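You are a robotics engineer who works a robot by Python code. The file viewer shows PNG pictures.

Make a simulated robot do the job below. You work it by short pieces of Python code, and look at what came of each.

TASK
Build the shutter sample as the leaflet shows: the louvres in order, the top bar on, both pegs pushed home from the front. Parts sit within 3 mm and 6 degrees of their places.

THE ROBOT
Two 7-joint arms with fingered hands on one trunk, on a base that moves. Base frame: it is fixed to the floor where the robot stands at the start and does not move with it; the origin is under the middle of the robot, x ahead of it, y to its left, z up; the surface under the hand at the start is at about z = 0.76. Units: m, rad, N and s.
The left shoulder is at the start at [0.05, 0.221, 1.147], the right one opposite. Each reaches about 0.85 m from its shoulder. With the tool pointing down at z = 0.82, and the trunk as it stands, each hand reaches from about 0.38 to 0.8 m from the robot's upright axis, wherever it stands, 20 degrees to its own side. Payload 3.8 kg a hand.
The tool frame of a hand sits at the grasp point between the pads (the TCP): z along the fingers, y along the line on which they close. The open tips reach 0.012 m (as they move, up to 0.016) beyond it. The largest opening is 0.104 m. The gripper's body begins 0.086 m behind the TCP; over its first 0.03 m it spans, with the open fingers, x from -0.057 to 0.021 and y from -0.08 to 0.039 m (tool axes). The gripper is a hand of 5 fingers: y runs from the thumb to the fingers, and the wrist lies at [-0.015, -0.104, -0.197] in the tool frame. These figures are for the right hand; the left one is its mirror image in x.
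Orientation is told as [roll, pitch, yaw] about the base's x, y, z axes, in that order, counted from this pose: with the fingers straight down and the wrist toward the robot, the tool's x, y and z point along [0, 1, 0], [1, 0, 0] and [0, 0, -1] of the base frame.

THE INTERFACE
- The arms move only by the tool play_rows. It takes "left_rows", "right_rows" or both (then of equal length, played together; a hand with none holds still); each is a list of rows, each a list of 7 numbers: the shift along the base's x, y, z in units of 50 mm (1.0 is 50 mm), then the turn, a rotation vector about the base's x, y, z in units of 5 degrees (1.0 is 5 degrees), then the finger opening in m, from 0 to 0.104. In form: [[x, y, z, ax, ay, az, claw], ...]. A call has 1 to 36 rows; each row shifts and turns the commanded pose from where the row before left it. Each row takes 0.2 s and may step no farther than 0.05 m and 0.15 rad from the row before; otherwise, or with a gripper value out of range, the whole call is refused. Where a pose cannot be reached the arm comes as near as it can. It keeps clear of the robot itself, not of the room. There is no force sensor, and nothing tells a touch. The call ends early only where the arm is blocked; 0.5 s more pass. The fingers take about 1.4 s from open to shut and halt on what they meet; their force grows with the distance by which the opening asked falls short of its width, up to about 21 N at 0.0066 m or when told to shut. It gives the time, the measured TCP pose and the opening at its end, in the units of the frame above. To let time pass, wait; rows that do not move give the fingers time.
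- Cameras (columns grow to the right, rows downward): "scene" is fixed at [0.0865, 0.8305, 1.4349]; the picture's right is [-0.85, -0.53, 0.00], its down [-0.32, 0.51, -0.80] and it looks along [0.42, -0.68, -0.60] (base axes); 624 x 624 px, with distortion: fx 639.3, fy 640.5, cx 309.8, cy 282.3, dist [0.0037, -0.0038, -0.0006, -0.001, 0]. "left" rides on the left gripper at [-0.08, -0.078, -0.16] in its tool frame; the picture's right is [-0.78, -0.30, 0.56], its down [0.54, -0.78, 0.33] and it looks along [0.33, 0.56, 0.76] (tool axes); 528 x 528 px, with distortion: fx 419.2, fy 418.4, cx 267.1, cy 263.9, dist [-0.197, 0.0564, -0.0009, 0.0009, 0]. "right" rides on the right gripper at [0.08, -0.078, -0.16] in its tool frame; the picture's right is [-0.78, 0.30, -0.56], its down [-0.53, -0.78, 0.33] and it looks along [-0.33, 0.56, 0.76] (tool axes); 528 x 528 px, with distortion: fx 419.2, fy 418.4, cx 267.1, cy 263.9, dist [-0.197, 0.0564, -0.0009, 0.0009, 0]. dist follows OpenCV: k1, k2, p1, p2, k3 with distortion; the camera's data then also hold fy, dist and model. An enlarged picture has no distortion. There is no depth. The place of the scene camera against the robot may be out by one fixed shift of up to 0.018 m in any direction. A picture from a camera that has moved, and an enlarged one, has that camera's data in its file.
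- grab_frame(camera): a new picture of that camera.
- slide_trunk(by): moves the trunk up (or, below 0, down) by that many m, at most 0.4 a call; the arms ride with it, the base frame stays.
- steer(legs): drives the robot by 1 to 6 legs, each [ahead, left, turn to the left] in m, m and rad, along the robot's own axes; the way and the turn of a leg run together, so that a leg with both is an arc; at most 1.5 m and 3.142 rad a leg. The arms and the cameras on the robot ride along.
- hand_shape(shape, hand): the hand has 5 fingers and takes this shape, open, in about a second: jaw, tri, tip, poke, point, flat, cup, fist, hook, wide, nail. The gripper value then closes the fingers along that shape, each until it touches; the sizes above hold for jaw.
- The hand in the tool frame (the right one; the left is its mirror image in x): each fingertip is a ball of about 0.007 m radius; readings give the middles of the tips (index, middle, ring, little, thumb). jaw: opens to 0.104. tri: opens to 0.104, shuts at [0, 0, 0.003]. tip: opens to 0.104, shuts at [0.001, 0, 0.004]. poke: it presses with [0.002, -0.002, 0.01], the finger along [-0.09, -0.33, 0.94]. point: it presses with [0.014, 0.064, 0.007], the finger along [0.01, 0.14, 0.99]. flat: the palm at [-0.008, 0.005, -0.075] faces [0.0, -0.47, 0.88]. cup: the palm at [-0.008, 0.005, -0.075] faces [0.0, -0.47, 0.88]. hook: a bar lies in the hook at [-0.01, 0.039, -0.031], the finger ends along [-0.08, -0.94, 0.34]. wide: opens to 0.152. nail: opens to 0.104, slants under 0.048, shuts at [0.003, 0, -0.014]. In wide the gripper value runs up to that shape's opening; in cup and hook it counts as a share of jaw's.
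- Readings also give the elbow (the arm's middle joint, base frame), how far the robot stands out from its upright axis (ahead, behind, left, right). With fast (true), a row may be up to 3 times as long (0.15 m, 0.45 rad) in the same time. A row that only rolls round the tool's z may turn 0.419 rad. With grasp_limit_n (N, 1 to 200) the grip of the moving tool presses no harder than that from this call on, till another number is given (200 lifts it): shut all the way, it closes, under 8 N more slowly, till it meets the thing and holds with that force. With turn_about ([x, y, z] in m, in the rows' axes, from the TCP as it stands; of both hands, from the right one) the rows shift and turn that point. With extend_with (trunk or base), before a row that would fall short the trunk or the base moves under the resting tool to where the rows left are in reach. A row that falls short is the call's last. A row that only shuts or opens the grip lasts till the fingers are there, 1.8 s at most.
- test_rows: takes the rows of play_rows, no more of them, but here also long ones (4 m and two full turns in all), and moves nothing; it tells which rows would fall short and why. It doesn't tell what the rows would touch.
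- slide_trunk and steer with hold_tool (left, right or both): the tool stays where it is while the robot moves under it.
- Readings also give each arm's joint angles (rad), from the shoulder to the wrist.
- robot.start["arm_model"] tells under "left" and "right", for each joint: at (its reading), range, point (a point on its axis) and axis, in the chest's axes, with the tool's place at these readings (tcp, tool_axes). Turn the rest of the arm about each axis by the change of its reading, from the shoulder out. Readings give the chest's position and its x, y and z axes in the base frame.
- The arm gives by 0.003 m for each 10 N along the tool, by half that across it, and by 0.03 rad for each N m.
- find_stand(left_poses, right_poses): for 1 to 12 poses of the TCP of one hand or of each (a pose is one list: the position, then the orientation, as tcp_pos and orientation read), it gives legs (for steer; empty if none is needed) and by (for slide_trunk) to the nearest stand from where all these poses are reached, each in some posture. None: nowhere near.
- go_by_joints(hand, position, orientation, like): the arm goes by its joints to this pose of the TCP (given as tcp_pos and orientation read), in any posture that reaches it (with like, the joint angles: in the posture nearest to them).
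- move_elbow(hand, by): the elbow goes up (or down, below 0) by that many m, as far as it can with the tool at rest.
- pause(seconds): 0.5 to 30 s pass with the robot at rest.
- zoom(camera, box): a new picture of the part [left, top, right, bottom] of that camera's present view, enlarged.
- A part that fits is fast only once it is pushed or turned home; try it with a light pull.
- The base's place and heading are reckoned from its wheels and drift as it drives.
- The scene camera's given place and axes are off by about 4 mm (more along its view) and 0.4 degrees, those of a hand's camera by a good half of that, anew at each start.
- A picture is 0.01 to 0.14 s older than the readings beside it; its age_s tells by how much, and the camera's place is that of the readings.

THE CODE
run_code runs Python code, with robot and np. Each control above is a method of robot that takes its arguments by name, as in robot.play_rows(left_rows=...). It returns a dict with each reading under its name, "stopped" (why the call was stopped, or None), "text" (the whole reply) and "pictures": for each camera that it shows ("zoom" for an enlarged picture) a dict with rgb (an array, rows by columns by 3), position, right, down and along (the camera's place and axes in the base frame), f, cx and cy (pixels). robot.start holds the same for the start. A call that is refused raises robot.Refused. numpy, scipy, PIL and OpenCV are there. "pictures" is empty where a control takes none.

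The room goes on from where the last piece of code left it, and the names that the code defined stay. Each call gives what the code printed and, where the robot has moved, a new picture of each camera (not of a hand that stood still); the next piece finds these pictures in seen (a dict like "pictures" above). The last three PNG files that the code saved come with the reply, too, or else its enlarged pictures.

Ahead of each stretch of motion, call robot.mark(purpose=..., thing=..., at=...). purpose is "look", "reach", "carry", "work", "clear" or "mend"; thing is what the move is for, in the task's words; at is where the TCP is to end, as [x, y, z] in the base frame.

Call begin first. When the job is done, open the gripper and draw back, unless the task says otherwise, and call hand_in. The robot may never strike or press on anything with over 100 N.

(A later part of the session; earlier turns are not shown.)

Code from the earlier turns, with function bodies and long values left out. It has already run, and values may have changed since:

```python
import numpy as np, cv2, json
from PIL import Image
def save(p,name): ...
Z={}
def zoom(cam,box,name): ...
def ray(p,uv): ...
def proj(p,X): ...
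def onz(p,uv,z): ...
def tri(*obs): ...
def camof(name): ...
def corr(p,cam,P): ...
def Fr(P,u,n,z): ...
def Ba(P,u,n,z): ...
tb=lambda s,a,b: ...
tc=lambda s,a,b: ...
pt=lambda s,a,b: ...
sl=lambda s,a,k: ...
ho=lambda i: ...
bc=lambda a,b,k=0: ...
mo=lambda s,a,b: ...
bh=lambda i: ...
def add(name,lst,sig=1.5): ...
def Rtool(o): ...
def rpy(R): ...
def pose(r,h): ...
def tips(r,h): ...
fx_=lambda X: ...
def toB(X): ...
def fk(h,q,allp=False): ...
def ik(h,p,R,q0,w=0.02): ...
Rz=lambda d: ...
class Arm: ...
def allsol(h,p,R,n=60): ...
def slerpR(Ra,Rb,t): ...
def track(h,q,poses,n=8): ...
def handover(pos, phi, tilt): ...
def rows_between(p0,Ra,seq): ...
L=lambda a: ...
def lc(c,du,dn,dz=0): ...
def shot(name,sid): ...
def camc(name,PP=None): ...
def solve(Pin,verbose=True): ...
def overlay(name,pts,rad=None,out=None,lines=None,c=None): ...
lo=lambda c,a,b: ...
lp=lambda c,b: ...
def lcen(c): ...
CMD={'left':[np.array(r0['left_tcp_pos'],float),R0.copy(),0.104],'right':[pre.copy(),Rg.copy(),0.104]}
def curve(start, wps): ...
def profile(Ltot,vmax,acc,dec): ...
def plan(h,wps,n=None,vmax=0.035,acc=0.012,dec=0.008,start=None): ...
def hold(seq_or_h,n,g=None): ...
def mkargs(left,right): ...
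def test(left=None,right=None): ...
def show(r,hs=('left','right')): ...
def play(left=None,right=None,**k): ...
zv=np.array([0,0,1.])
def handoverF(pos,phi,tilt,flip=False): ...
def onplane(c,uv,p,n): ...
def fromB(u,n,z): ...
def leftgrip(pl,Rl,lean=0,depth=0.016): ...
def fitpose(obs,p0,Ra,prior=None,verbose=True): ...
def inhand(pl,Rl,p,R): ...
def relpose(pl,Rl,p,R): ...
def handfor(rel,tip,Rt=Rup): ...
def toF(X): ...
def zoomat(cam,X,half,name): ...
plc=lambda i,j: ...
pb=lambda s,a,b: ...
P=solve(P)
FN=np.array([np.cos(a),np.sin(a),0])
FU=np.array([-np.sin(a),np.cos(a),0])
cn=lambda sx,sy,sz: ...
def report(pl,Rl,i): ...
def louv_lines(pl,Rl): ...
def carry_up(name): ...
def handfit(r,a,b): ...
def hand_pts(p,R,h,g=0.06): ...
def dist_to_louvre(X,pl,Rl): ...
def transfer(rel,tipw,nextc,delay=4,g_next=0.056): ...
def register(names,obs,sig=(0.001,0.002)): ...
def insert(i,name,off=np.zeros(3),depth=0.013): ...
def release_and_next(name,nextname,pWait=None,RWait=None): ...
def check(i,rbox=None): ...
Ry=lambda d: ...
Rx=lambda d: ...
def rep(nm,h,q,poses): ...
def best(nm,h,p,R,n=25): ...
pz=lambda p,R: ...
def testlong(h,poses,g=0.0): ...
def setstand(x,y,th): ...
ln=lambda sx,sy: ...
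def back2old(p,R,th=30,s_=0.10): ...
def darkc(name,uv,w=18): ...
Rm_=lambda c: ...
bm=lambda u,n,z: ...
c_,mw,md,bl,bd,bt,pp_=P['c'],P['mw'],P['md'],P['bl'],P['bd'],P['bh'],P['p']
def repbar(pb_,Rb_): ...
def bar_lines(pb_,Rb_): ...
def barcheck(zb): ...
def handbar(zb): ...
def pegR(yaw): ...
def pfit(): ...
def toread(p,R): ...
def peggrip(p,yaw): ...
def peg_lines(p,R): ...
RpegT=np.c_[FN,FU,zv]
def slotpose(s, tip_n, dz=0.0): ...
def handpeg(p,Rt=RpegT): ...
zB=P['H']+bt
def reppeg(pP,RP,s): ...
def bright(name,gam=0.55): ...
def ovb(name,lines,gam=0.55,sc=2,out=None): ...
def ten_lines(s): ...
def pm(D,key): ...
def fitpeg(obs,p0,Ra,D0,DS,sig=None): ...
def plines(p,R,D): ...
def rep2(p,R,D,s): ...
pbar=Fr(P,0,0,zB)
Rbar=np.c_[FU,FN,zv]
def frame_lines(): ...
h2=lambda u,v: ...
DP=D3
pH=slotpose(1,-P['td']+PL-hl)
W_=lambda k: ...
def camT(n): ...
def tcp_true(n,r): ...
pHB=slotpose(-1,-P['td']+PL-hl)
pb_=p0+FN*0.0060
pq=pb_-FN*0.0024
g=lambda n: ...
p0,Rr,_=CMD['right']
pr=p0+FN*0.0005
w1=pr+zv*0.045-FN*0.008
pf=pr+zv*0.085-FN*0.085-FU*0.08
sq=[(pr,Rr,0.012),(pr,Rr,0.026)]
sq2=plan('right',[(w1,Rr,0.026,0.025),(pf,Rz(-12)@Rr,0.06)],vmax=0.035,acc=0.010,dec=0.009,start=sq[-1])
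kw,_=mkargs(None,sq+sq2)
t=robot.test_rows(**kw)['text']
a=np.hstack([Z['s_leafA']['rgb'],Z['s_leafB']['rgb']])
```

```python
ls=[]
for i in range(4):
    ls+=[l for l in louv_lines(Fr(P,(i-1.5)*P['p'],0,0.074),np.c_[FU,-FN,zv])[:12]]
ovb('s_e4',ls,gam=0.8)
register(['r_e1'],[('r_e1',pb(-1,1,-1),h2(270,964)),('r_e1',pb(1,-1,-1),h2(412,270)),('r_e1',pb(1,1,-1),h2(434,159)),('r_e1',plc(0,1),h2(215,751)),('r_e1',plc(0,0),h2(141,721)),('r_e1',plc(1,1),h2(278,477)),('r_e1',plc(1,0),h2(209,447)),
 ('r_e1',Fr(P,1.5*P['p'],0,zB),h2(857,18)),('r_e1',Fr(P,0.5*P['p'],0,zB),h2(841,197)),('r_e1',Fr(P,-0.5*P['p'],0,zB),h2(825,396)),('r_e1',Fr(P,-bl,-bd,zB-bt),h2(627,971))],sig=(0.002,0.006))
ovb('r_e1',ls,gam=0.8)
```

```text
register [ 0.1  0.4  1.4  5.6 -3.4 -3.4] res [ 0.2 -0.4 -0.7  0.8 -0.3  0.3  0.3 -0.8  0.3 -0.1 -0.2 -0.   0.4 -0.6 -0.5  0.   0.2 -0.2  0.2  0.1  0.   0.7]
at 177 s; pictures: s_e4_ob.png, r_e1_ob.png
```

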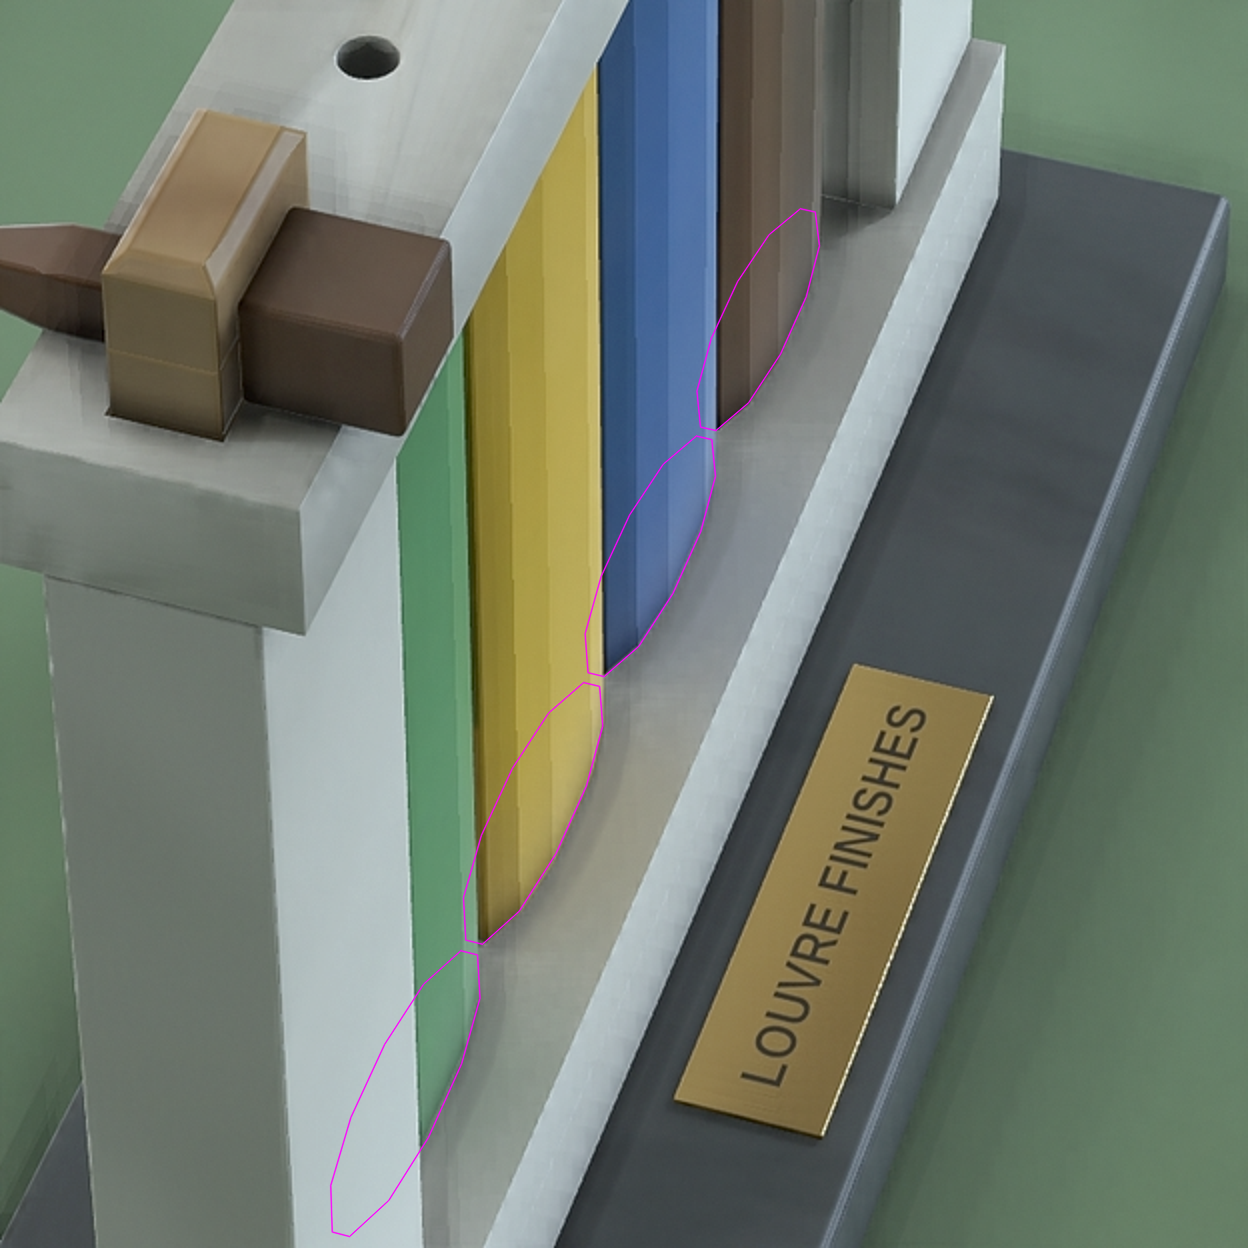

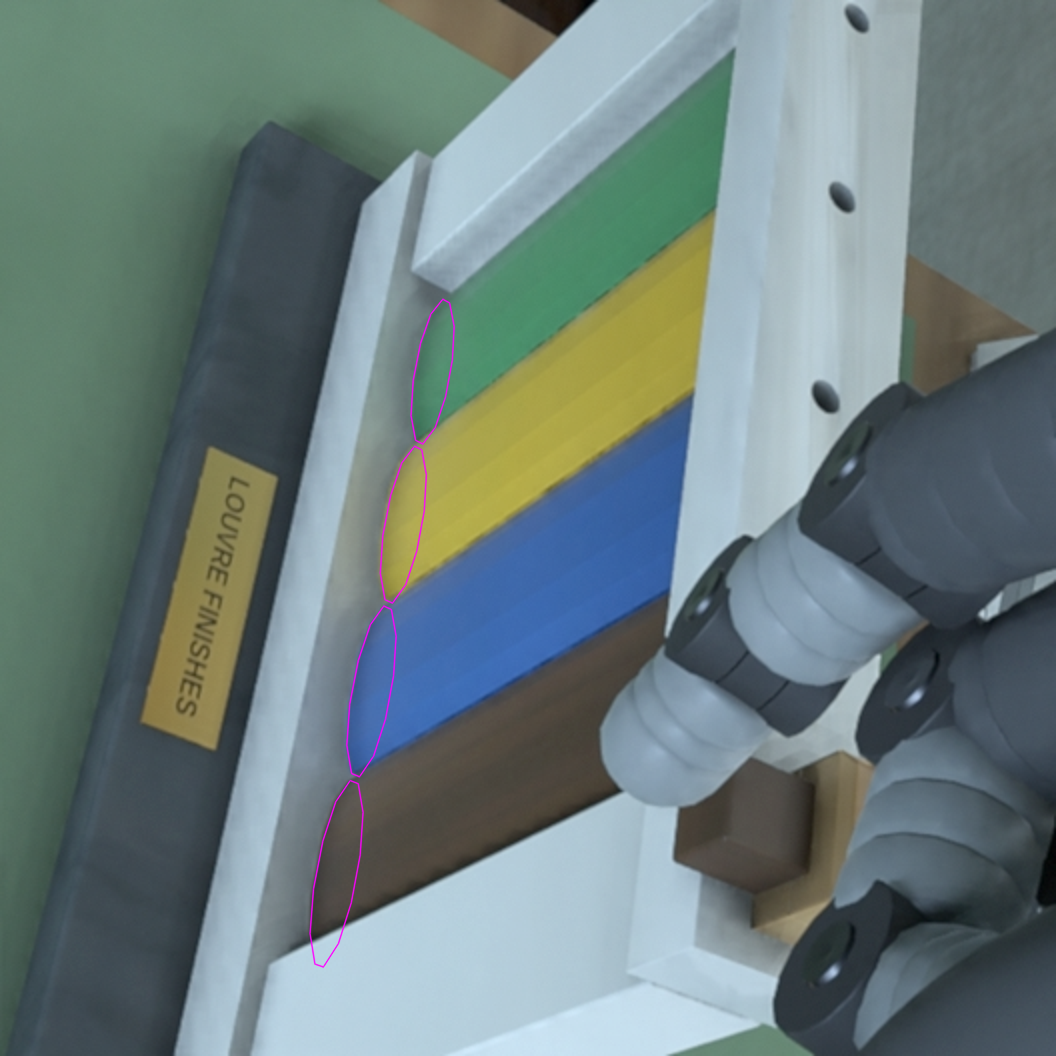

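Request:
hand_in()

```text
Handed in.
```

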